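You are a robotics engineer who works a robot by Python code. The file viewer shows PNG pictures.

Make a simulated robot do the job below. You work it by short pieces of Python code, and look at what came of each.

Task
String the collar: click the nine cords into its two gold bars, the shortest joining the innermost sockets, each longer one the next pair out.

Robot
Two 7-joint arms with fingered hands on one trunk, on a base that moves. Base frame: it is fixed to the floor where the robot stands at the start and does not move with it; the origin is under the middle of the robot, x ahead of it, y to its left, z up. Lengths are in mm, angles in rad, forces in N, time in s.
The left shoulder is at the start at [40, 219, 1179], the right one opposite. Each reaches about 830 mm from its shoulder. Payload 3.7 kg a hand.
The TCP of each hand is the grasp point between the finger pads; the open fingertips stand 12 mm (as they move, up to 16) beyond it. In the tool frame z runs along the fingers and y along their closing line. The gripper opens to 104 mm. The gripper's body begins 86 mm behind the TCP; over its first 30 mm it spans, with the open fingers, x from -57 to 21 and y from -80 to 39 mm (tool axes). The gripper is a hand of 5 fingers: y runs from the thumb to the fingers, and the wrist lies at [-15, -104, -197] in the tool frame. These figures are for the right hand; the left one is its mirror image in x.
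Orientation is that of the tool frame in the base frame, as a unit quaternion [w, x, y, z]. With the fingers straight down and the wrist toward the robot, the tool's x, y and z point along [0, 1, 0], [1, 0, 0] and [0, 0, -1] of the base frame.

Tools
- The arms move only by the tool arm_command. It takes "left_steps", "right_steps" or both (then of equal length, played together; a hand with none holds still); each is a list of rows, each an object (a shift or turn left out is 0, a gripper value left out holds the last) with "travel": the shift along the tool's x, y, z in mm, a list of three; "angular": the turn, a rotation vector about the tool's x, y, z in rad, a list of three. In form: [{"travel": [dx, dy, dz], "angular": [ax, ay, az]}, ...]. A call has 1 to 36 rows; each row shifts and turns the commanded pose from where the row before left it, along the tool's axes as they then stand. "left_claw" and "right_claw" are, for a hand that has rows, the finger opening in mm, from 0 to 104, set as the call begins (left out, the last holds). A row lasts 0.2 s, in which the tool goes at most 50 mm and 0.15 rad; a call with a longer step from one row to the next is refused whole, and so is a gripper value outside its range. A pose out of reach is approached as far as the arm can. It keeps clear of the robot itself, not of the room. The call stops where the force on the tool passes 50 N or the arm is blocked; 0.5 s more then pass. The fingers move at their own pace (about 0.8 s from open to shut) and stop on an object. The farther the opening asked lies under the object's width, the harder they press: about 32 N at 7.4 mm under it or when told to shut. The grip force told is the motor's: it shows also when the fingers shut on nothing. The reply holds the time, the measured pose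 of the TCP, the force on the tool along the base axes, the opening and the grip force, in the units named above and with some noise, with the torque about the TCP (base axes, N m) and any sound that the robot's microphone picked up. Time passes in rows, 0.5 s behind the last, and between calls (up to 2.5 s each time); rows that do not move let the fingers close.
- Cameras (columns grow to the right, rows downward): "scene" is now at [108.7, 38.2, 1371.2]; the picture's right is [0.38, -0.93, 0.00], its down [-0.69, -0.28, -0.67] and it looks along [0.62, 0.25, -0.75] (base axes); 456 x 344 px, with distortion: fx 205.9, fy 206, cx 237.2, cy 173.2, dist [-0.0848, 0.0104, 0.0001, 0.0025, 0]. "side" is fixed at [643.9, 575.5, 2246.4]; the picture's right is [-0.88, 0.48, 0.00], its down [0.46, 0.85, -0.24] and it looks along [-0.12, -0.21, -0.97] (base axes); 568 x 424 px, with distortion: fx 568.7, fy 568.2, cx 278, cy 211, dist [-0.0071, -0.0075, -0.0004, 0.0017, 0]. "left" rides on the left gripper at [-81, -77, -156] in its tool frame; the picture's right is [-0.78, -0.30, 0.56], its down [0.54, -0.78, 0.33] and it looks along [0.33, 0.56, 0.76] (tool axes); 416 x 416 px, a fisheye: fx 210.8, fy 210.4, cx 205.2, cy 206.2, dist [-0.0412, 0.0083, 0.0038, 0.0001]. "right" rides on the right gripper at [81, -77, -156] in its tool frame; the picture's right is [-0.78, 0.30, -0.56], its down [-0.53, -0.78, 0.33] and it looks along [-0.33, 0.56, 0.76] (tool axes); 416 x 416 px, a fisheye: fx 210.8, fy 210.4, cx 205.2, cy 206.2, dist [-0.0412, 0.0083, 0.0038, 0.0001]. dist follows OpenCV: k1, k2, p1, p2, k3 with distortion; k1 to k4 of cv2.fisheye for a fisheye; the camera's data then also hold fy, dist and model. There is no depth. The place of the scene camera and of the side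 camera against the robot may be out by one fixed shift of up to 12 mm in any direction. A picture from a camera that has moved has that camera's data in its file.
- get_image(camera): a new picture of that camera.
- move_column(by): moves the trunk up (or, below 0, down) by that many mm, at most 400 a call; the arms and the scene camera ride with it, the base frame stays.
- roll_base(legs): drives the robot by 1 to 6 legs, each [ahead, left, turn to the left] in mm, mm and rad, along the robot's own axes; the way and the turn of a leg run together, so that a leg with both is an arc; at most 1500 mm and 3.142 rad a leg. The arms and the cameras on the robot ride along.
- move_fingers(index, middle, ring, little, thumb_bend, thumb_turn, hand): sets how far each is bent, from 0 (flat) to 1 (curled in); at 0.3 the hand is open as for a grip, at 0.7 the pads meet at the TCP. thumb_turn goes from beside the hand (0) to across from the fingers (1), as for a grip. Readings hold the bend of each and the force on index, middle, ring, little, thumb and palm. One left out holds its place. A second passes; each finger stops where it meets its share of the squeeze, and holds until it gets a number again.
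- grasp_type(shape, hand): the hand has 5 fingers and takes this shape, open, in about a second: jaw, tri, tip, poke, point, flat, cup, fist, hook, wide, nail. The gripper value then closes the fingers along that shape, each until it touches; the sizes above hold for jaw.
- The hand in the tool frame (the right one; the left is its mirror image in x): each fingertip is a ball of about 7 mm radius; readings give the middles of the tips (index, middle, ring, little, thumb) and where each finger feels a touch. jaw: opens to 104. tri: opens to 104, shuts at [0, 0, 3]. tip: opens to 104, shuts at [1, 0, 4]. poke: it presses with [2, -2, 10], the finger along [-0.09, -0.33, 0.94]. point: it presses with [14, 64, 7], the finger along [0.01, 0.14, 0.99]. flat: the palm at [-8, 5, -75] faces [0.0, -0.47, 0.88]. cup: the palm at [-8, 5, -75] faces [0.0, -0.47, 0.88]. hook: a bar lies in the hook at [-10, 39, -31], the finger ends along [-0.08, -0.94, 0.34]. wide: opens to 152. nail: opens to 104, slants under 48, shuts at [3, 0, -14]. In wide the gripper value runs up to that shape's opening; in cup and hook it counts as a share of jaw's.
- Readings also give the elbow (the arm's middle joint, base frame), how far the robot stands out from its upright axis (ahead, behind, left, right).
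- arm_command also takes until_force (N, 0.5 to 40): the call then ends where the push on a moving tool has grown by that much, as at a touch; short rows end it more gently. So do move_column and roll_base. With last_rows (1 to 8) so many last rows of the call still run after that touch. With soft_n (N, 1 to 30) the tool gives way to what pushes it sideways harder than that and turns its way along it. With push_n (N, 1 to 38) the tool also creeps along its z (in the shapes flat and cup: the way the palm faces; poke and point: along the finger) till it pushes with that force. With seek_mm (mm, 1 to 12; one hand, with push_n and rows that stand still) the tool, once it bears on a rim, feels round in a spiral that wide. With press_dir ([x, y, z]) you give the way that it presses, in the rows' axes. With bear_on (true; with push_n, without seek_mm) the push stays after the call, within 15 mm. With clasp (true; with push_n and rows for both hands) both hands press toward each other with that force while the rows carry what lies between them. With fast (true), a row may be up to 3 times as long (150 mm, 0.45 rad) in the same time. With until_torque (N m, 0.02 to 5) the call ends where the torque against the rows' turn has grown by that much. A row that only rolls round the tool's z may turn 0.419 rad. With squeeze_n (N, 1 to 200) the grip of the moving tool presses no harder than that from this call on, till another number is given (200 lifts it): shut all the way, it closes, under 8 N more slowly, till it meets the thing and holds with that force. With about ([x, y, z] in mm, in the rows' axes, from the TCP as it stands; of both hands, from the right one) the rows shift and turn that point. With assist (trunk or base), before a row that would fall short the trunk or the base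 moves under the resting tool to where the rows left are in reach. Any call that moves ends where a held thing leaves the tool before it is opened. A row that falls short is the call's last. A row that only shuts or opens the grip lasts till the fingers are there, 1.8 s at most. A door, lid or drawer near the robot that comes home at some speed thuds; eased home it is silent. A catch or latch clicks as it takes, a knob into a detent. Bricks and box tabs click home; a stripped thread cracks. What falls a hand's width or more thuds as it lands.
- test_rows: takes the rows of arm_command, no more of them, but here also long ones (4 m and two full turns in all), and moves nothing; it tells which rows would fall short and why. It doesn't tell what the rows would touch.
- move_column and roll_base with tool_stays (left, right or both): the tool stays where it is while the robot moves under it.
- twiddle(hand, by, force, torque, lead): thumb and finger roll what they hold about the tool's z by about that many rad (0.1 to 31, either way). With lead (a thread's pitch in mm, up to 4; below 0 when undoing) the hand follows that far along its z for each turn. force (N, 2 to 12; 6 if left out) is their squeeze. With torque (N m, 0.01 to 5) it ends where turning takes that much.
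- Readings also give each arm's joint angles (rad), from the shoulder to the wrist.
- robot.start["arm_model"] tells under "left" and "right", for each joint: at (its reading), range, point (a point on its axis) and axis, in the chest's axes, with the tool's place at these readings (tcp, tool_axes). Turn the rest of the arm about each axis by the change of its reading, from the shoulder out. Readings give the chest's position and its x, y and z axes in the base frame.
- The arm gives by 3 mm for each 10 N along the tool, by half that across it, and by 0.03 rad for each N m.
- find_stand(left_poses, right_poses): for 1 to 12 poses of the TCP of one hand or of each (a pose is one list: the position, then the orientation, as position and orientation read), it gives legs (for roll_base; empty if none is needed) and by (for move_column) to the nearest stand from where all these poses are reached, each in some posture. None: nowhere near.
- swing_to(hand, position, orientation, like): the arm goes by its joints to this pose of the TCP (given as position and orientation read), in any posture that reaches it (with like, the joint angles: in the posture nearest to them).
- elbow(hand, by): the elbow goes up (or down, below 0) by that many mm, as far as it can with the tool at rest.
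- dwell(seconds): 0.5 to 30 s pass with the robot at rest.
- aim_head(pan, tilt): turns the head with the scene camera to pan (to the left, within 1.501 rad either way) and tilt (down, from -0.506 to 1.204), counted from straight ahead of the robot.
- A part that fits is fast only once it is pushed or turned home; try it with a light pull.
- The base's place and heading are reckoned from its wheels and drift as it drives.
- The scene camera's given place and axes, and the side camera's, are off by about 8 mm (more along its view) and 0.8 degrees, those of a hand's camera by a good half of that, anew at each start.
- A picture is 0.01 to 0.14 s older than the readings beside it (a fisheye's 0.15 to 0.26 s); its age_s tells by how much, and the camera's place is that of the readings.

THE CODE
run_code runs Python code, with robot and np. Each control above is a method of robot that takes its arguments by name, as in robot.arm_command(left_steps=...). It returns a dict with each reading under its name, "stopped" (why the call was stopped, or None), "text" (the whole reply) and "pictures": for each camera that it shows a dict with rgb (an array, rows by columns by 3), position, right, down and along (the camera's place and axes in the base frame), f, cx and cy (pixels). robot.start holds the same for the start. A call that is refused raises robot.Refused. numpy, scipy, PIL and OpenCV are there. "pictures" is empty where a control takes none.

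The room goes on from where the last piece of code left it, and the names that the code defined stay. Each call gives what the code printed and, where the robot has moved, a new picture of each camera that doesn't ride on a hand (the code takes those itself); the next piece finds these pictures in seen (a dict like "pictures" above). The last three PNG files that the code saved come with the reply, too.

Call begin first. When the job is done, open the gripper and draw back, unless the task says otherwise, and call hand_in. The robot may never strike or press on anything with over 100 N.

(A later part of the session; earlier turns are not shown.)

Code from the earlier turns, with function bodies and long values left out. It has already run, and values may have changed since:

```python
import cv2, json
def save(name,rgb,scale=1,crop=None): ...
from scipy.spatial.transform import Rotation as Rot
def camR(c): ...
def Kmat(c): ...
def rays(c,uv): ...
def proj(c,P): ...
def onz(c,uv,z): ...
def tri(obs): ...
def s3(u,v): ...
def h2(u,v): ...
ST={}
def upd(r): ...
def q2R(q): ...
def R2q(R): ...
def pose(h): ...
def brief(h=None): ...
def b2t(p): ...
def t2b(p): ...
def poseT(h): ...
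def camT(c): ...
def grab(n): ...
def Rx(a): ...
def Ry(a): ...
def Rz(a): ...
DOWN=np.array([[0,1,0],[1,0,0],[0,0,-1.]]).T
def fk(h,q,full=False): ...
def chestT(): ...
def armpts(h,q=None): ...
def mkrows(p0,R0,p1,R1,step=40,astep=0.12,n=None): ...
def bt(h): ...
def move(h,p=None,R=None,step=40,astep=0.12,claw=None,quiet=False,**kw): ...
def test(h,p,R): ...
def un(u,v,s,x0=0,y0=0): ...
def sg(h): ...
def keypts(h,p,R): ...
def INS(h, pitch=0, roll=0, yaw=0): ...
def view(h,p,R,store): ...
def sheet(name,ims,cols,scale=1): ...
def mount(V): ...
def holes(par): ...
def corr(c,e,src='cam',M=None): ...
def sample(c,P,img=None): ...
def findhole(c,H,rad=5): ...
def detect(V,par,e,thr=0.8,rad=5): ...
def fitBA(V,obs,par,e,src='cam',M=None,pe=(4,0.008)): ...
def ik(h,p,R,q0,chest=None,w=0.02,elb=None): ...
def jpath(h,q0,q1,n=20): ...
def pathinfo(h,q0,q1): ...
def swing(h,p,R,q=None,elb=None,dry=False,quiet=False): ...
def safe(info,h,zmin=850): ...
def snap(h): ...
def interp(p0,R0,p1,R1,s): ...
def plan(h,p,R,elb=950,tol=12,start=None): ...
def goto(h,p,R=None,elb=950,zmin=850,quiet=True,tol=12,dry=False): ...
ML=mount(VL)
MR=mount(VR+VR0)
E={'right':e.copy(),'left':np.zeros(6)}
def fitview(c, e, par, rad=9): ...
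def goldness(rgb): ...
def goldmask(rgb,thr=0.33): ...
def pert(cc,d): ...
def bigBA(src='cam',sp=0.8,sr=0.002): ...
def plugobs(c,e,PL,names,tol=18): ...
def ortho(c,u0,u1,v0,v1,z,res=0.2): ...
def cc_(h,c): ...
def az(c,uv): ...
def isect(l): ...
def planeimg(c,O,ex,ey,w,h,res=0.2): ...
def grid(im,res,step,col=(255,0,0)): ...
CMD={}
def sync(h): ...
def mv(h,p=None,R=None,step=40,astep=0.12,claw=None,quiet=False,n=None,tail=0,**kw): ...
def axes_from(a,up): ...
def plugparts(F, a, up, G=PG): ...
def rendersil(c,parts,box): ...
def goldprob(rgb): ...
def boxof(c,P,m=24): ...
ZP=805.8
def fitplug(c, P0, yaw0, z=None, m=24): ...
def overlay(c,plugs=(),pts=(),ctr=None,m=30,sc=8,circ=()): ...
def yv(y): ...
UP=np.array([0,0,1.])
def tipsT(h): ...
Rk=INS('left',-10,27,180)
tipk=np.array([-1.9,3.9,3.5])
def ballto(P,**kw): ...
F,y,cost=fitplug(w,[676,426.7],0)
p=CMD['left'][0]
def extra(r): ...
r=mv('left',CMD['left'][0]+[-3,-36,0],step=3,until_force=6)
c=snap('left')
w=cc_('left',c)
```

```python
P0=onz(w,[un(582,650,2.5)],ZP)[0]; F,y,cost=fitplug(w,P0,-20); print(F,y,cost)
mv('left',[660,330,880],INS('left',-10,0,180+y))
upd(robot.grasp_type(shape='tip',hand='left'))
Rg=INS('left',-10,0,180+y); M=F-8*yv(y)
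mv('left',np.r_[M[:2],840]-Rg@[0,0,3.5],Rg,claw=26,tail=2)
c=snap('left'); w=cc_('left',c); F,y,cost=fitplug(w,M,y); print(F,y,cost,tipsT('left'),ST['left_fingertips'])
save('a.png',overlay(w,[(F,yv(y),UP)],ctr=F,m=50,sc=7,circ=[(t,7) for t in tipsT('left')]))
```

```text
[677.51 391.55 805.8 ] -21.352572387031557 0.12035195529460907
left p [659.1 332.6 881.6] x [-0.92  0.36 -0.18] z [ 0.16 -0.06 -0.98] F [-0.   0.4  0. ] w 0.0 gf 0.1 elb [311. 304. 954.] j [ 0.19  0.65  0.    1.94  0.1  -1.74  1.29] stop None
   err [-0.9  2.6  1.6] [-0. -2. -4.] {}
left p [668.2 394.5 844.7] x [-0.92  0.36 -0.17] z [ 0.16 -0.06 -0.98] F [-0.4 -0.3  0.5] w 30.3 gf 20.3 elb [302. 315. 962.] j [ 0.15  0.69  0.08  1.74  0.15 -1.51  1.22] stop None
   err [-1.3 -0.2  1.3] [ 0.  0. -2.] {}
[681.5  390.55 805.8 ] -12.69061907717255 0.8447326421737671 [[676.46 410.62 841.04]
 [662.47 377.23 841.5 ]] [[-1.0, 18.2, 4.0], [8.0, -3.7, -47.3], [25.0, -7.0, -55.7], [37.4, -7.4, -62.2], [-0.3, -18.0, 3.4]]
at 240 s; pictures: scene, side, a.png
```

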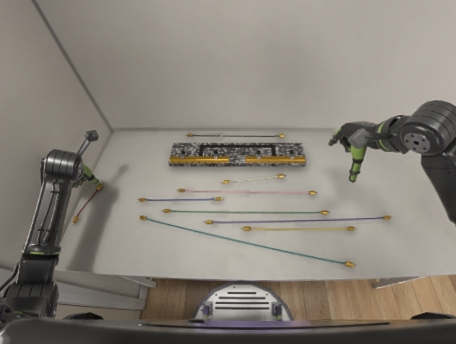

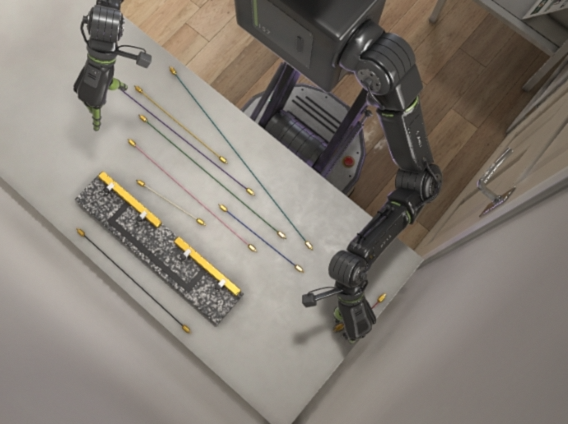

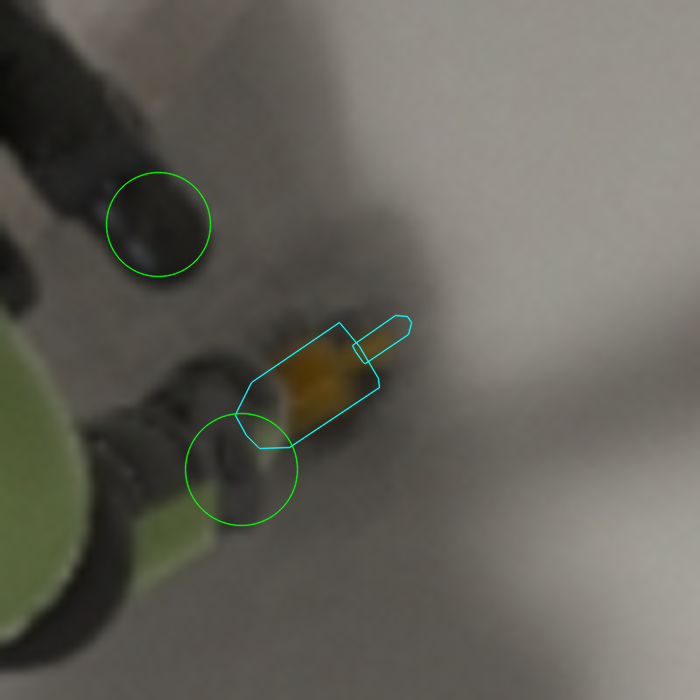

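```python
def fing(h): print({k[len(h)+1:]:ST.get(k) for k in (h+'_width',h+'_finger_force',h+'_shape',h+'_bend',h+'_finger forces',h+'_touch')},np.array(ST[h+'_fingertips'])[[0,4]].tolist())
def upd(r):
    ST.clear(); ST.update({k:v for k,v in r.items() if k not in('pictures',)}); return r
upd(robot.dwell(seconds=1)); fing('left')
c=snap('left'); w=cc_('left',c); 
save('a.png',overlay(w,[(F,yv(y),UP)],ctr=F,m=70,sc=6,circ=[(t,7) for t in tipsT('left')]))
```

```text
{'width': 23.0, 'finger_force': 0.0, 'shape': 'tip', 'bend': [0.59, 0.93, 0.95, 0.96, 0.61, 1.0], 'finger forces': [0.0, 0.0, 0.0, 0.1, 0.0, 0.1], 'touch': None} [[-0.1, 19.4, 4.2], [0.2, -20.6, 3.0]]
at 243 s; pictures: scene, side, a.png
```

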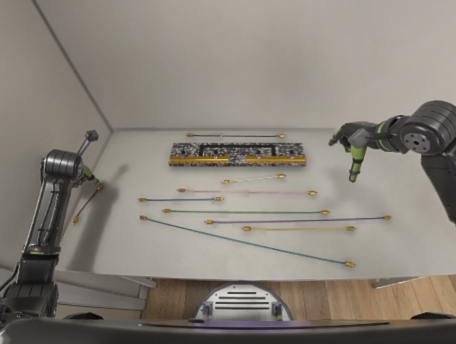

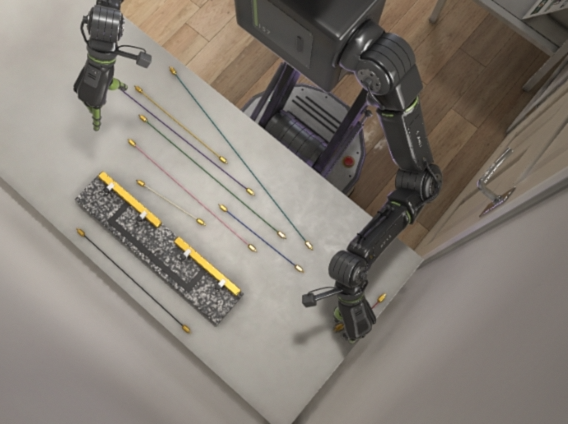

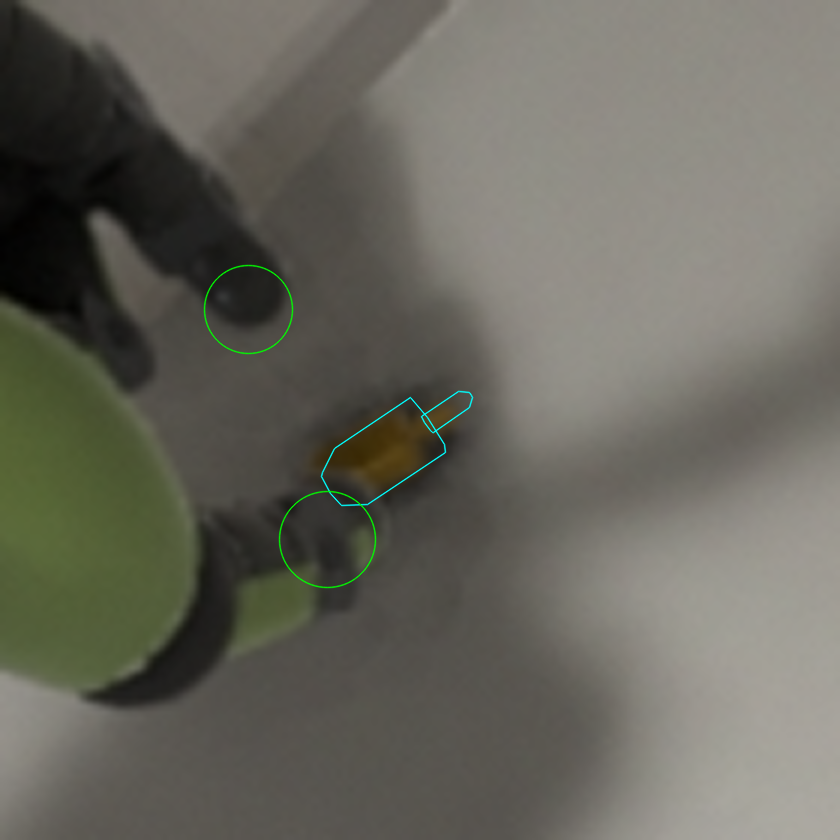

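```python
MOUNT={'right':(np.array([81.,-77.2,-155.7]),MR[1]),'left':(np.array([-80.6,-77.4,-156.]),ML[1])}
def camtool(h,c):
    d=dict(c); d['position']=MOUNT[h][0]; d['right'],d['down'],d['along']=MOUNT[h][1].T
    return corr(d,E[h])
def toolest(h,c):
    # mean of the TCP reading and the pose implied by the picture's camera data
    R2=camR(c)@MOUNT[h][1].T; p2=c['position']-R2@MOUNT[h][0]
    R=Rot.from_matrix([R2,c['tR']]).mean().as_matrix(); return (p2+c['tp'])/2,R
def camworld(h,c,pR=None):
    p,R=toolest(h,c) if pR is None else pR; t=camtool(h,c); d=dict(t); d['position']=p+R@t['position']
    for k in('right','down','along'): d[k]=R@t[k]
    return d
mv('left',np.r_[M[:2],816]-Rg@[0,0,3.5],Rg,step=10)
r=mv('left',CMD['left'][0]+[0,0,-14],until_force=2,step=1.5); fing('left'); print(tipsT('left'))
c=snap('left'); w=camworld('left',c); F2,y2,cost=fitplug(w,M,-21); print(F2,y2,cost)
save('a.png',overlay(w,[(F2,yv(y2),UP)],ctr=F,m=50,sc=7,circ=[(toolest('left',c)[0]+toolest('left',c)[1]@t,7) for t in c['tips'][[0,4]]]))
```

```text
left p [669.2 396.3 821.4] x [-0.92  0.36 -0.17] z [ 0.16 -0.06 -0.98] F [ 0.2 -1.1  0. ] w 23.0 gf 0.1 elb [298. 308. 952.] j [ 0.13  0.66  0.07  1.68  0.12 -1.44  1.24] stop None
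   err [-0.3  1.6  2. ] [ 0.  0. -2.] {}
left p [670.  395.1 813.4] x [-0.92  0.36 -0.17] z [ 0.16 -0.06 -0.98] F [0.6 0.3 1. ] w 23.3 gf 0.0 elb [296. 305. 953.] j [ 0.13  0.65  0.06  1.66  0.11 -1.42  1.24] stop stopped in row 8 (left hand): the force on the tool changed by as much as was asked; the commanded pose now lies on the row's line, as far along as the tool got
   err [0.5 0.4 8. ] [ 0.  0. -2.] {}
{'width': 23.3, 'finger_force': 0.0, 'shape': 'tip', 'bend': [0.59, 0.93, 0.95, 0.96, 0.61, 1.0], 'finger forces': [0.1, 0.0, 0.0, 0.1, 0.6, 0.1], 'touch': [None, None, None, None, [6.0, -22.7, 12.1]]} [[-0.1, 19.4, 4.2], [0.2, -20.6, 3.0]]
[[677.83 412.88 809.28]
 [662.71 375.84 810.41]]
[676.3  390.83 805.8 ] -17.65795860420909 0.03754069283604622
at 249 s; pictures: scene, side, a.png
```

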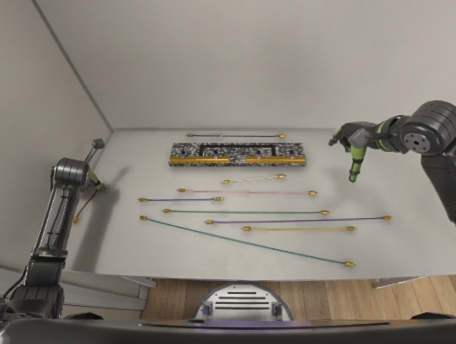

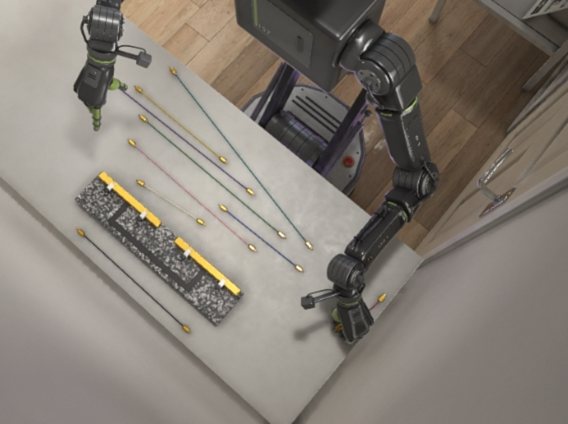

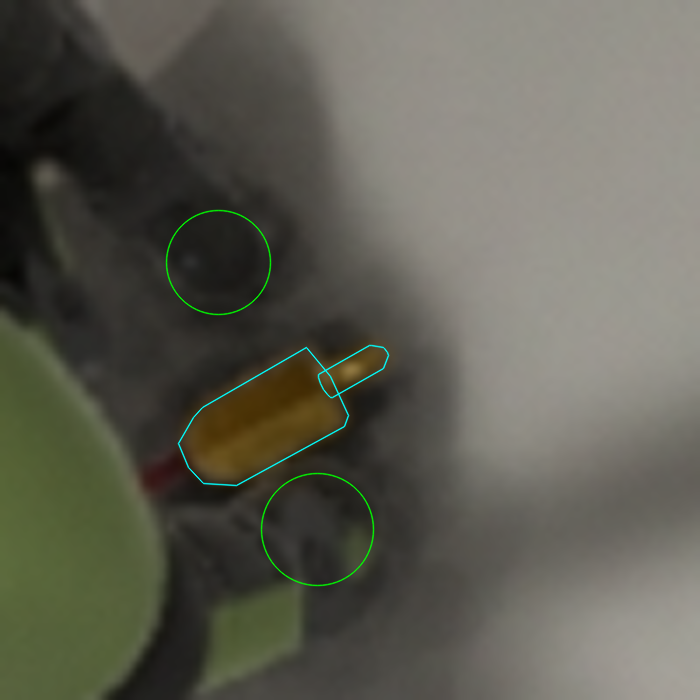

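```python
mv('left',CMD['left'][0]+[-0.8,-1,0.3],quiet=True)
r=mv('left',claw=0,squeeze_n=12,tail=3); fing('left')
r=mv('left',CMD['left'][0]+[0,-8,15],step=5); fing('left')
c=snap('left'); t=camtool('left',c); fing('left')
save('a.png',overlay(t,[],ctr=np.array([0,0,5.]),m=50,sc=7,circ=[(x,7) for x in c['tips'][[0,4]]]))
```

```text
left p [669.4 394.8 815.3] x [-0.92  0.36 -0.18] z [ 0.16 -0.06 -0.98] F [-0.8  0.9  2.4] w 0.0 gf 5.3 elb [296. 305. 953.] j [ 0.13  0.65  0.06  1.67  0.11 -1.43  1.24] stop None
   err [0.2 0.7 1.6] [ 1. -3.  2.] {}
{'width': 0.0, 'finger_force': 5.3, 'shape': 'tip', 'bend': [0.66, 0.96, 0.98, 0.99, 0.7, 1.0], 'finger forces': [6.8, 0.0, 0.0, 0.0, 5.9, 0.1], 'touch': [[-0.7, 5.3, 6.9], None, None, None, [-0.9, -5.1, 6.8]]} [[-1.7, 8.8, 4.6], [0.3, -10.7, 3.6]]
left p [668.9 389.3 823.2] x [-0.92  0.36 -0.17] z [ 0.16 -0.06 -0.98] F [-0.1  0.2 -1.2] w 0.0 gf 11.9 elb [300. 307. 952.] j [ 0.13  0.65  0.06  1.7   0.11 -1.46  1.24] stop stopped in row 4 (left hand): the held thing left the tool; the commanded pose is now the measured one
   err [-0.3  3.2 -5.5] [0. 0. 0.] {}
{'width': 0.0, 'finger_force': 11.9, 'shape': 'tip', 'bend': [0.71, 0.99, 1.0, 1.0, 0.7, 1.0], 'finger forces': [0.0, 0.0, 0.0, 0.1, 0.0, 0.0], 'touch': None} [[-1.1, 4.0, 3.9], [0.5, -5.3, 1.6]]
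{'width': 0.0, 'finger_force': 12.0, 'shape': 'tip', 'bend': [0.7, 1.0, 1.0, 1.0, 0.7, 1.0], 'finger forces': [0.1, 0.1, 0.0, 0.0, 0.0, 0.0], 'touch': None} [[-1.1, 4.0, 3.9], [1.4, -4.7, 2.8]]
at 256 s; pictures: scene, side, a.png
```

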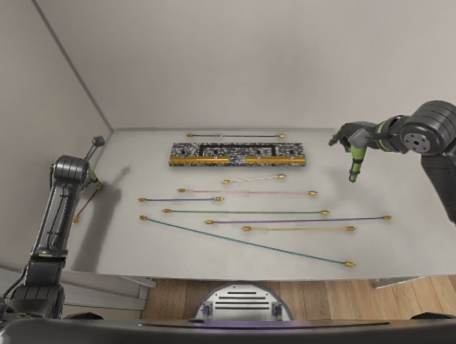

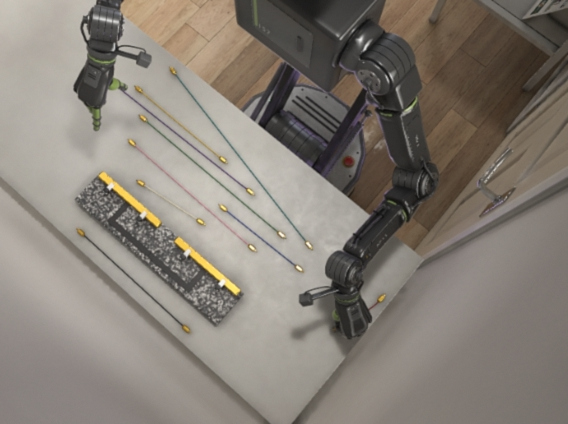

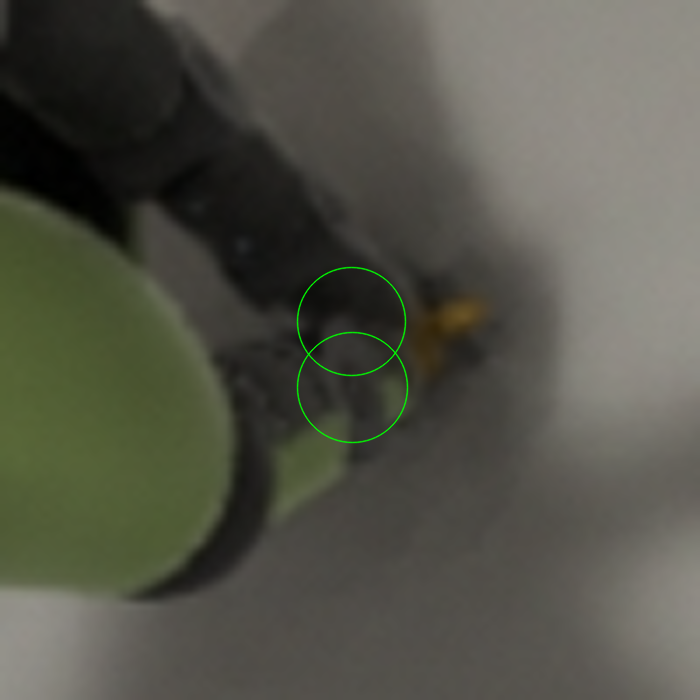

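```python
mv('left',[660,330,880],claw=24)
c=snap('left'); w=camworld('left',c); F,y,cost=fitplug(w,M,-18); print(F,y,cost)
save('b.png',overlay(w,[(F,yv(y),UP)],ctr=F,m=50,sc=5))
mv('left',[660,200,920],Rz(35)@DOWN); mv('left',[640,-20,930],DOWN)
upd(robot.grasp_type(shape='nail',hand='left'))
goto('right',[700,-170,900],INS('right',25,42,0),quiet=False); sync('right')
def sideview(h='left',o='right'):
    c=snap(o); r_=camworld(o,c); p,R=poseT(h); tips=np.array(ST[h+'_fingertips']); print(tips[[0,4]].tolist(),R.T@(r_['position']-p))
    ys=np.arange(-70,60,0.2); zs=np.arange(-80,20,0.2); yy,zz=np.meshgrid(ys,zs)
    im=sample(r_,p+np.stack([0*yy,yy,zz],-1)@R.T).copy()
    for y in range(-60,60,10): im[::5,int((y+70)/0.2)]=(255,0,0) if y else (0,0,255)
    for z in range(-70,20,10): im[int((z+80)/0.2),::5]=(255,0,0) if z else (0,0,255)
    for t in tips[[0,4]]: cv2.circle(im,(int((t[1]+70)/.2),int((t[2]+80)/.2)),35,(0,255,255),1)
    return im
o=[]
for wd in (40,22,10,0):
    mv('left',claw=wd,tail=6,quiet=True); o.append(sideview()); fing('left')
sheet('a.png',o,2,1.2)
```

```text
left p [659.8 328.6 879.2] x [-0.92  0.36 -0.18] z [ 0.16 -0.06 -0.98] F [-0.7  0.5  0.4] w 22.2 gf 0.1 elb [310. 295. 944.] j [ 0.19  0.61  0.01  1.94  0.07 -1.74  1.27] stop None
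   err [-0.2 -1.4 -0.8] [ 1. -3.  0.] {}
[682.18 387.59 805.8 ] -22.874533280327643 2.2472736835479736
left p [659.8 198.2 920.8] x [-0.57  0.82 -0.  ] z [ 0.  0. -1.] F [-0.5 -0.  -0.4] w 23.0 gf 0.1 elb [359. 288. 959.] j [ 0.38  0.6  -0.28  2.13  0.19 -1.89  0.96] stop None
   err [-0.2 -1.8  0.8] [ 0. -3.  0.] {}
left p [642.2 -19.8 932.1] x [0. 1. 0.] z [-0.  0. -1.] F [-0.4  0.4  0.4] w 23.0 gf 0.0 elb [422. 193. 945.] j [ 0.56  0.3  -0.7   2.17  0.19 -1.91  0.79] stop None
   err [2.2 0.2 2.1] [ 2.  4. -0.] {}
right p [ 699.7 -169.3  900. ] x [-0.91  0.28 -0.31] z [ 0.42  0.61 -0.67] F [ 0.2 -1.1  0.7] w 96.7 gf 0.0 elb [ 360. -487.  953.] j [ 0.37  0.57 -0.51  1.63  1.94 -0.8  -1.6 ] stop None
[[-0.9, 26.1, -14.9], [-0.1, -27.9, -15.1]] [-289.16  -85.68    4.45]
{'width': 41.4, 'finger_force': 0.1, 'shape': 'nail', 'bend': [0.65, 0.93, 0.95, 0.96, 0.42, 1.0], 'finger forces': [0.1, 0.0, 0.1, 0.0, 0.0, 0.0], 'touch': None} [[-0.9, 26.1, -14.9], [-0.1, -27.9, -15.1]]
[[-3.0, 17.7, -13.2], [-1.9, -18.7, -15.3]] [-289.18  -85.63    4.4 ]
{'width': 21.2, 'finger_force': 0.0, 'shape': 'nail', 'bend': [0.72, 0.93, 0.95, 0.96, 0.5, 1.0], 'finger forces': [0.0, 0.0, 0.1, 0.1, 0.1, 0.1], 'touch': None} [[-3.0, 17.7, -13.2], [-1.9, -18.7, -15.3]]
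[[-3.8, 12.6, -13.8], [-3.4, -12.8, -15.0]] [-289.16  -85.68    4.45]
{'width': 10.3, 'finger_force': 0.1, 'shape': 'nail', 'bend': [0.74, 0.93, 0.95, 0.96, 0.5, 1.0], 'finger forces': [0.0, 0.1, 0.1, 0.0, 0.1, 0.0], 'touch': None} [[-3.8, 12.6, -13.8], [-3.4, -12.8, -15.0]]
[[-4.2, 4.6, -13.9], [-2.0, -6.3, -14.8]] [-289.16  -85.68    4.45]
{'width': 0.0, 'finger_force': 11.5, 'shape': 'nail', 'bend': [0.76, 1.0, 1.0, 1.0, 0.51, 1.0], 'finger forces': [0.0, 0.0, 0.1, 0.1, 0.0, 0.0], 'touch': None} [[-4.2, 4.6, -13.9], [-2.0, -6.3, -14.8]]
at 282 s; pictures: scene, side, b.png, a.png
```

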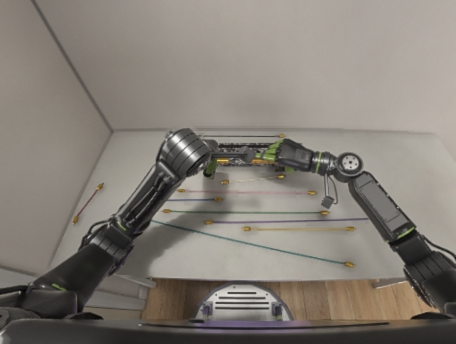

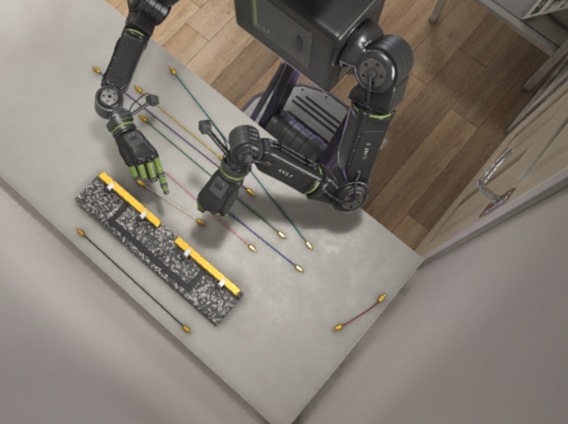

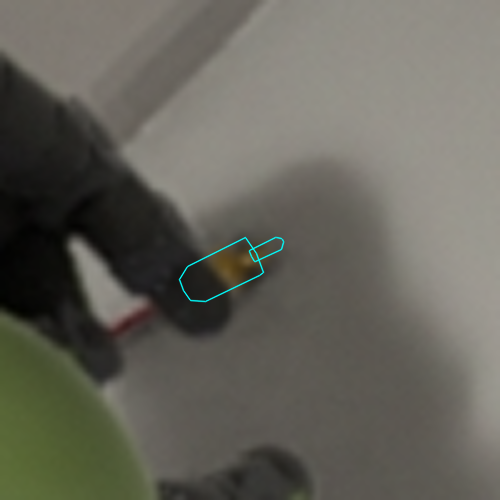

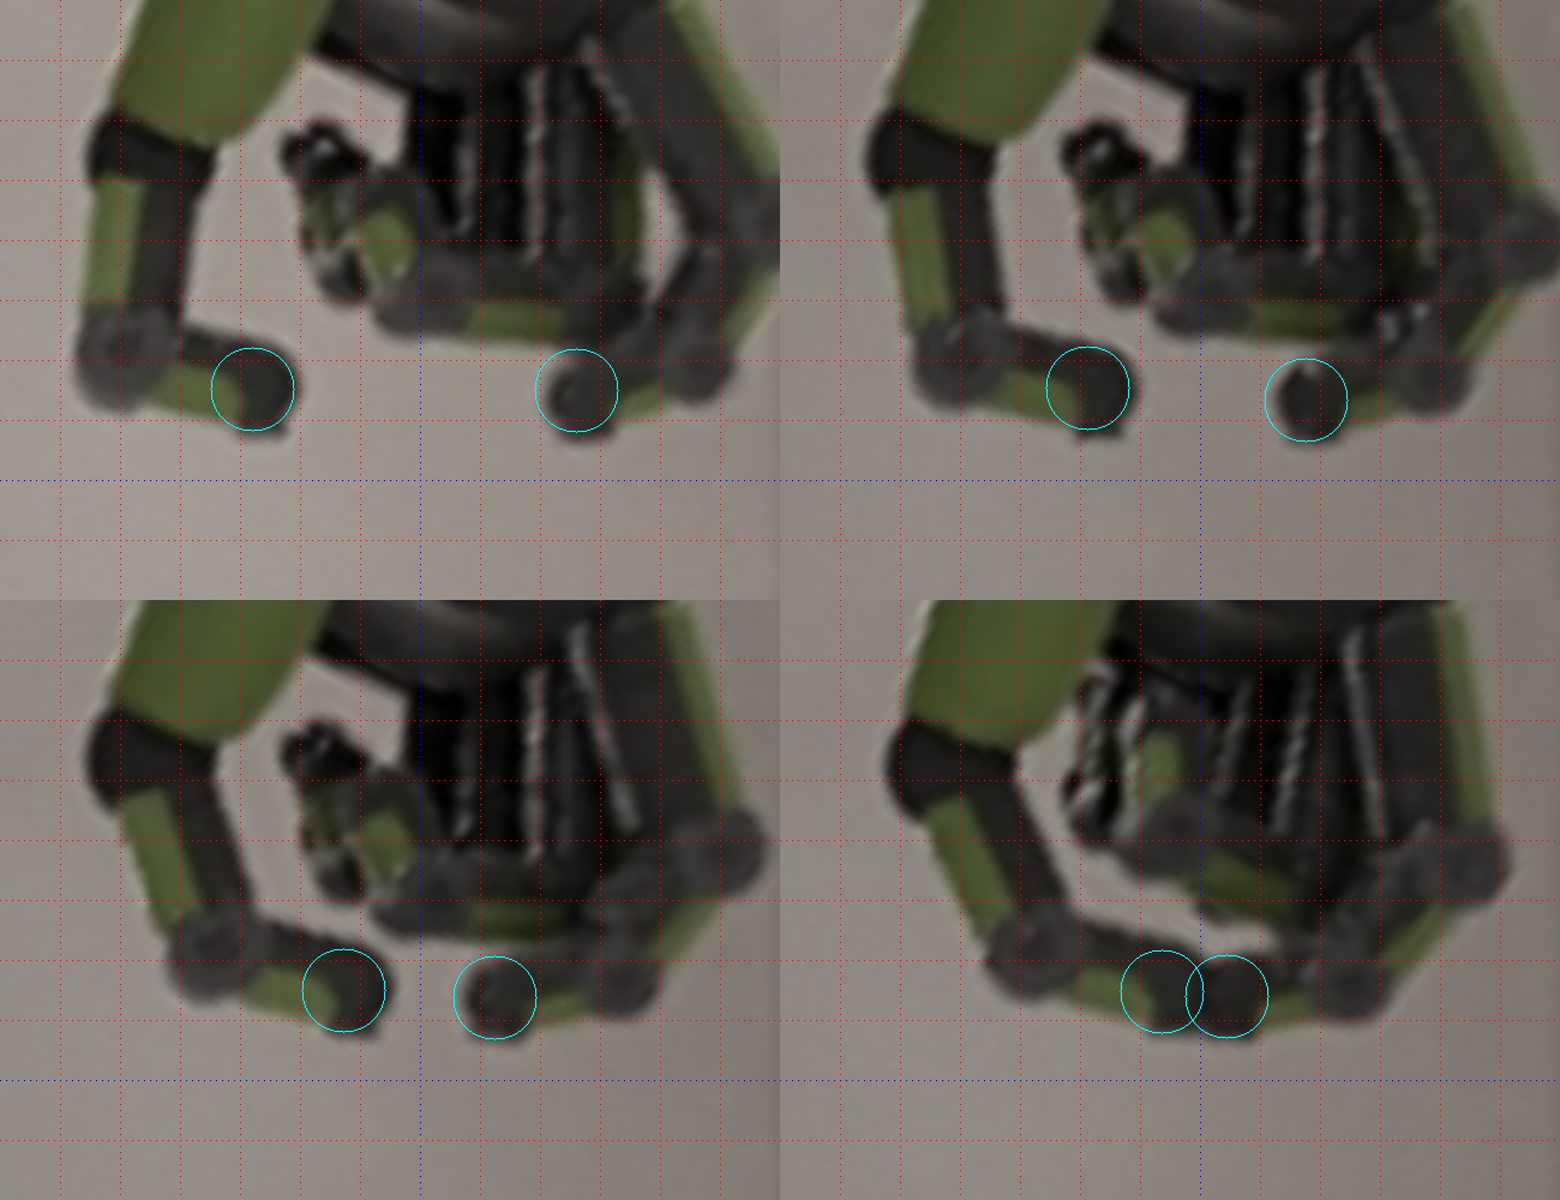

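```python
def gt(h,p,R=None,**kw):
    if R is None: R=CMD[h][1]
    r=goto(h,p,R,**kw); CMD[h]=(np.array(p,float),R); return r
gt('right',[640,-350,990],Rz(10)@DOWN)
mv('left',[660,200,900],Rz(35)@DOWN,claw=24,quiet=True)
Rg=INS('left',0,0,180-18)
mv('left',[655,375,850],Rg)
c=snap('left'); w=camworld('left',c); F,y,cost=fitplug(w,M,-18); print(F,y,cost)
save('a.png',overlay(w,[(F,yv(y),UP)],ctr=F,m=50,sc=6))
```

```text
left p [657.3 373.3 849.4] x [-0.95  0.31  0.01] z [-0.01  0.   -1.  ] F [-0.1  0.5  0.6] w 24.4 gf 0.0 elb [330. 305. 960.] j [ 0.27  0.66 -0.06  1.72  0.05 -1.76  1.22] stop None
   err [ 2.3 -1.7 -0.6] [2. 6. 1.] {}
[678.41 388.61 805.8 ] -22.700584555694377 0.04772399738430977
at 293 s; pictures: scene, side, a.png
```

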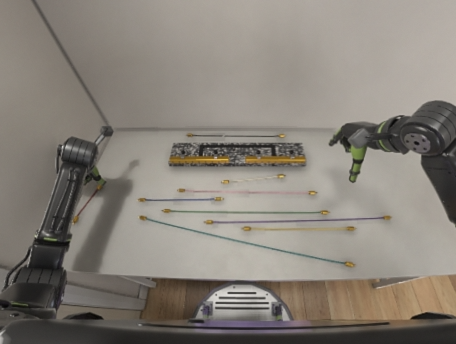

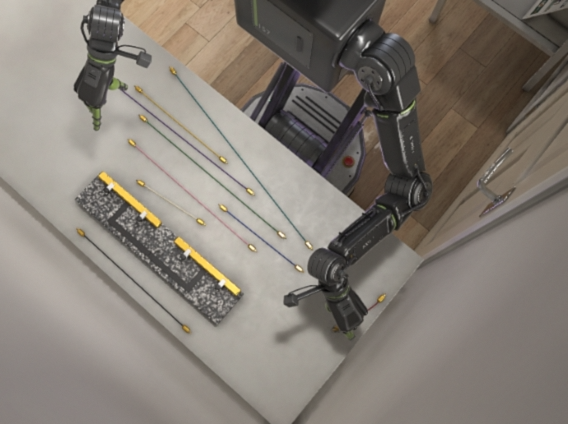

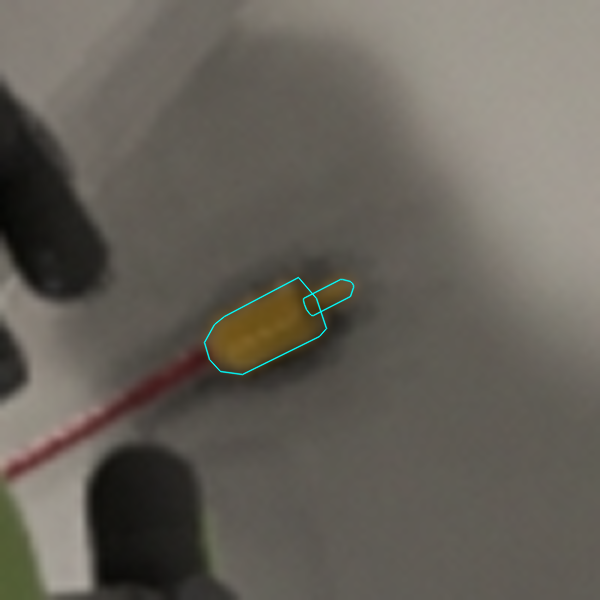

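```python
def PIN(h): return np.array([3.*sg(h),0,-14.])
M=F-8*yv(y); Rg=INS('left',0,0,180+y)
mv('left',np.r_[M[:2],825]-Rg@PIN('left'),Rg,step=15,quiet=True)
mv('left',np.r_[M[:2],811.5]-Rg@PIN('left'),Rg,step=5,until_force=3)
c=snap('left'); w=camworld('left',c); F2,y2,cost=fitplug(w,M,y); p,R=toolest('left',c); print(F2,y2,cost,'plug middle in tool',R.T@(F2-8*yv(y2)-p)); fing('left')
save('a.png',overlay(w,[(F2,yv(y2),UP)],ctr=F,m=50,sc=6,circ=[(p+R@t,7) for t in c['tips'][[0,4]]]))
```

```text
left p [668.5 391.6 797.9] x [-0.92  0.38  0.  ] z [-0. -0. -1.] F [-0.8 -0.7 -0.4] w 24.4 gf 0.0 elb [325. 308. 959.] j [ 0.24  0.66 -0.08  1.57  0.07 -1.53  1.2 ] stop None
   err [ 0.2 -1.2  0.4] [-1.  3.  5.] {}
[677.05 389.36 805.8 ] -24.60046778094743 0.04624723270535469 plug middle in tool [-0.61  1.17 -6.8 ]
{'width': 24.4, 'finger_force': 0.0, 'shape': 'nail', 'bend': [0.71, 0.93, 0.95, 0.96, 0.5, 1.0], 'finger forces': [0.0, 0.0, 0.0, 0.0, 0.0, 0.0], 'touch': None} [[-2.2, 20.2, -14.1], [-2.3, -20.2, -15.2]]
at 298 s; pictures: scene, side, a.png
```

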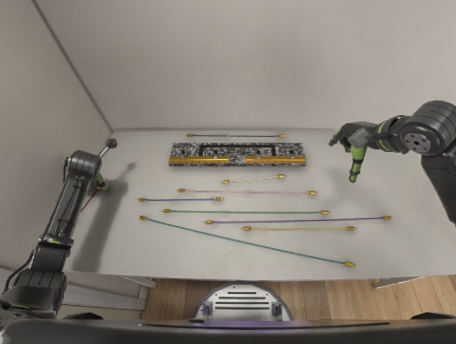

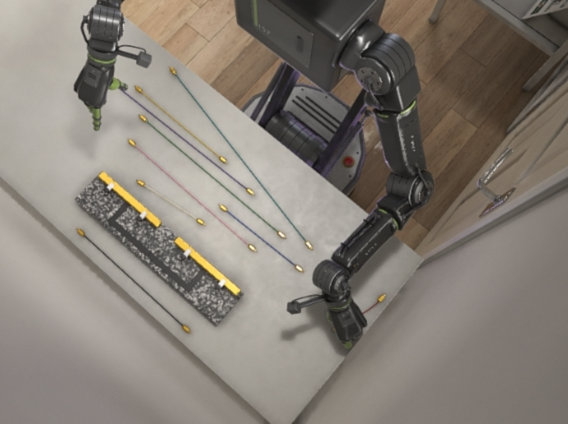

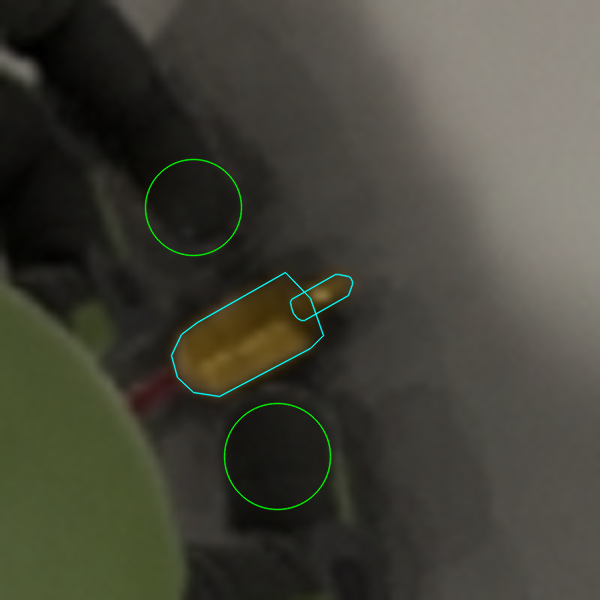

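```python
mv('left',CMD['left'][0]+Rg@[1.5,0.8,0],quiet=True)
r=mv('left',push_n=3,tail=5); fing('left')
r=mv('left',claw=0,squeeze_n=5,push_n=3,tail=7); fing('left')
r=mv('left',CMD['left'][0]+[0,0,16],step=8); fing('left')
c=snap('left'); t=camtool('left',c); fing('left')
save('a.png',overlay(t,[],ctr=np.array([0,0,-12.]),m=40,sc=8,circ=[(x,7) for x in c['tips'][[0,4]]]))
```

```text
left p [668.2 393.1 793.7] x [-0.93  0.38  0.  ] z [ 0.  0. -1.] F [0.4 1.7 4.1] w 24.8 gf 0.1 elb [320. 308. 958.] j [ 0.23  0.66 -0.08  1.56  0.06 -1.51  1.2 ] stop None
   err [ 1.  -1.  -3.8] [0. 0. 7.] {}
{'width': 24.8, 'finger_force': 0.1, 'shape': 'nail', 'bend': [0.72, 0.93, 0.95, 0.96, 0.5, 1.0], 'finger forces': [3.5, 0.0, 0.0, 0.1, 0.2, 0.0], 'touch': [[-5.5, 14.8, -7.3], None, None, None, None]} [[-2.6, 19.6, -13.9], [-2.3, -20.2, -15.2]]
left p [668.8 392.7 792.9] x [-0.93  0.38  0.  ] z [-0.  0. -1.] F [-0.2  0.3  4.1] w 8.9 gf 4.8 elb [320. 308. 958.] j [ 0.23  0.66 -0.08  1.56  0.06 -1.51  1.2 ] stop None
   err [ 0.6 -0.4 -0.8] [ 1.  2. -0.] {}
{'width': 8.9, 'finger_force': 4.8, 'shape': 'nail', 'bend': [0.75, 0.99, 1.0, 1.0, 0.5, 1.0], 'finger forces': [5.2, 0.0, 0.0, 0.1, 3.9, 0.1], 'touch': [[-5.0, 8.1, -10.7], None, None, None, [-3.1, -7.2, -13.1]]} [[-4.3, 10.5, -13.7], [-2.3, -13.2, -15.0]]
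left p [668.2 391.5 809. ] x [-0.92  0.38  0.  ] z [-0. -0. -1.] F [-0.   0.4 -0.1] w 6.2 gf 5.3 elb [324. 309. 961.] j [ 0.24  0.67 -0.07  1.6   0.08 -1.55  1.19] stop None
   err [-0.6 -1.2  0.1] [-2.  1. -2.] {}
{'width': 6.2, 'finger_force': 5.3, 'shape': 'nail', 'bend': [0.75, 1.0, 1.0, 1.0, 0.5, 1.0], 'finger forces': [3.5, 0.0, 0.0, 0.1, 3.4, 0.0], 'touch': [[-0.5, 4.9, -9.4], None, None, None, [-1.4, -6.8, -9.5]]} [[-3.2, 9.0, -13.1], [-3.4, -12.1, -14.8]]
{'width': 6.1, 'finger_force': 5.0, 'shape': 'nail', 'bend': [0.75, 1.0, 1.0, 1.0, 0.5, 1.0], 'finger forces': [4.1, 0.1, 0.0, 0.1, 3.9, 0.0], 'touch': [[-0.8, 4.0, -8.5], None, None, None, [-1.8, -6.5, -9.7]]} [[-3.8, 9.7, -13.4], [-3.4, -12.1, -14.8]]
at 306 s; pictures: scene, side, a.png
```

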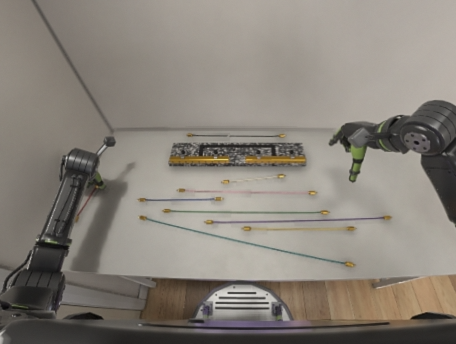

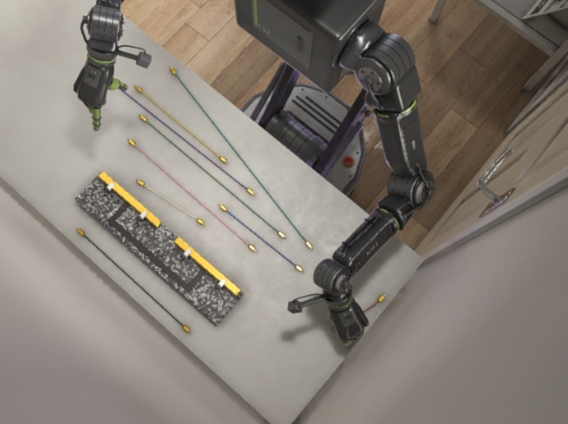

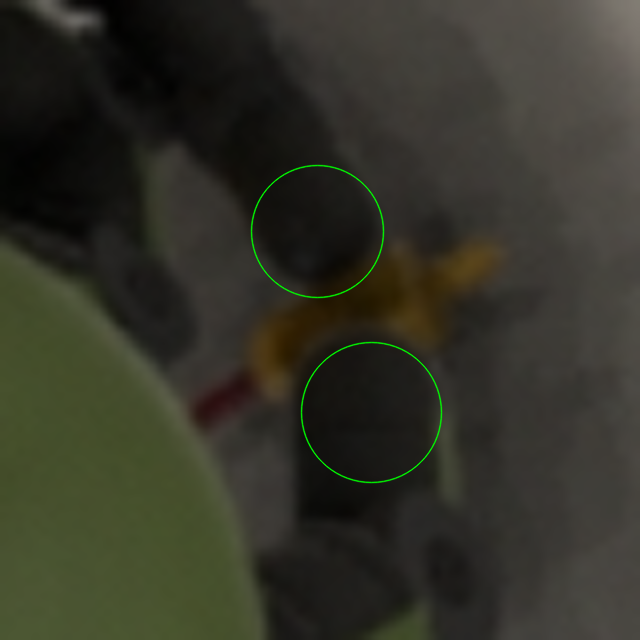

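```python
r=mv('left',[690,310,830],INS('left',0,0,140),step=15,astep=0.08); fing('left')
if not r['stopped']:
    r=mv('left',[700,200,900],INS('left',0,0,110),step=15,astep=0.08); fing('left')
c=snap('left'); save('a.png',c['rgb'],2.5)
```

```text
left p [686.4 309.8 828. ] x [-0.76  0.64 -0.  ] z [-0. -0. -1.] F [-0.8 -0.4  0.7] w 6.1 gf 4.9 elb [330. 298. 956.] j [ 0.26  0.64 -0.17  1.76  0.12 -1.56  1.04] stop None
   err [-3.6 -0.2 -2. ] [-3.  2. -2.] {}
{'width': 6.1, 'finger_force': 4.9, 'shape': 'nail', 'bend': [0.75, 1.0, 1.0, 1.0, 0.5, 1.0], 'finger forces': [4.1, 0.0, 0.1, 0.0, 4.1, 0.0], 'touch': [[-0.9, 4.4, -9.0], None, None, None, [-1.9, -6.2, -10.1]]} [[-3.8, 9.7, -13.4], [-3.4, -12.1, -14.8]]
left p [698.3 199.4 900.3] x [-0.34  0.94  0.  ] z [-0.  0. -1.] F [-0.4  0.6 -0.5] w 6.1 gf 4.9 elb [363. 302. 970.] j [ 0.4   0.66 -0.29  1.98  0.35 -1.62  0.75] stop None
   err [-1.7 -0.6  0.3] [ 1.  1. -3.] {}
{'width': 6.1, 'finger_force': 4.9, 'shape': 'nail', 'bend': [0.75, 1.0, 1.0, 1.0, 0.5, 1.0], 'finger forces': [4.7, 0.0, 0.1, 0.0, 4.6, 0.0], 'touch': [[-1.1, 3.7, -9.0], None, None, None, [-1.9, -6.2, -9.3]]} [[-3.8, 9.7, -13.4], [-3.4, -12.1, -14.8]]
at 312 s; pictures: scene, side, a.png
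```

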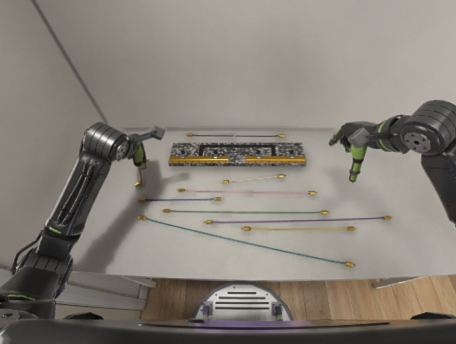

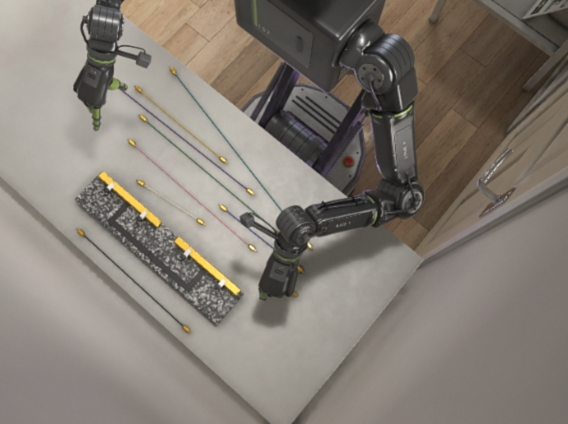

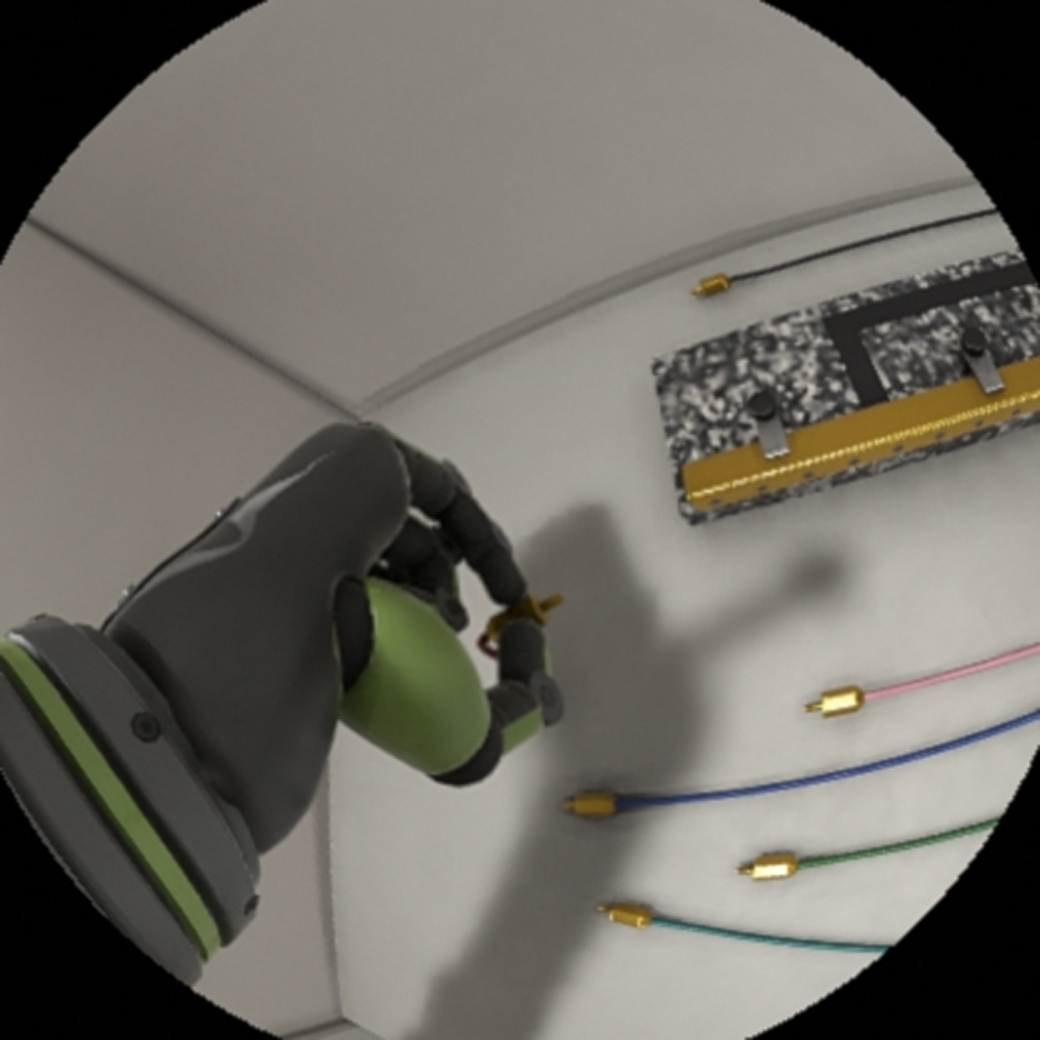

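```python
r=mv('left',[690,170,975],INS('left',0,0,100),step=20,astep=0.08,quiet=True)
r=mv('left',[640,-20,975],INS('left',0,0,90),step=20,astep=0.08); fing('left')
gt('right',[775,-130,950],INS('right',25,42,0),quiet=False)
c=snap('right'); r_=camworld('right',c); p,R=poseT('left'); print(R.T@(r_['position']-p))
cl=snap('left')
save('a.png',c['rgb'],2.5)
save('b.png',np.hstack([overlay(r_,[],ctr=p+R@[0,0,-12],m=40,sc=8,circ=[(x,7) for x in tipsT('left')]),overlay(camtool('left',cl),[],ctr=np.array([0,0,-12.]),m=40,sc=8,circ=[(x,7) for x in cl['tips'][[0,4]]])]))
```

```text
left p [636.4 -20.7 974.9] x [0. 1. 0.] z [ 0.  0. -1.] F [ 0.2 -0.1  0.4] w 6.0 gf 4.4 elb [460. 205. 979.] j [ 0.72  0.34 -0.74  2.22  0.34 -2.02  0.9 ] stop None
   err [-3.6 -0.7 -0.1] [ 0.  0. -0.] {}
{'width': 6.0, 'finger_force': 4.4, 'shape': 'nail', 'bend': [0.75, 1.0, 1.0, 1.0, 0.5, 1.0], 'finger forces': [4.8, 0.1, 0.0, 0.0, 4.5, 0.0], 'touch': [[-1.4, 3.9, -8.6], None, None, None, [-2.5, -6.7, -10.3]]} [[-3.8, 9.7, -13.4], [-3.4, -12.1, -14.8]]
right p [ 775.9 -130.4  949.3] x [-0.91  0.28 -0.31] z [ 0.42  0.61 -0.67] F [-0.2 -0.   0.3] w 96.7 gf 0.0 elb [ 431. -417.  952.] j [ 0.59  0.31 -0.39  1.41  1.68 -0.98 -1.45] stop None
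[-251.53   -3.33   -1.95]
at 325 s; pictures: scene, side, a.png, b.png
```

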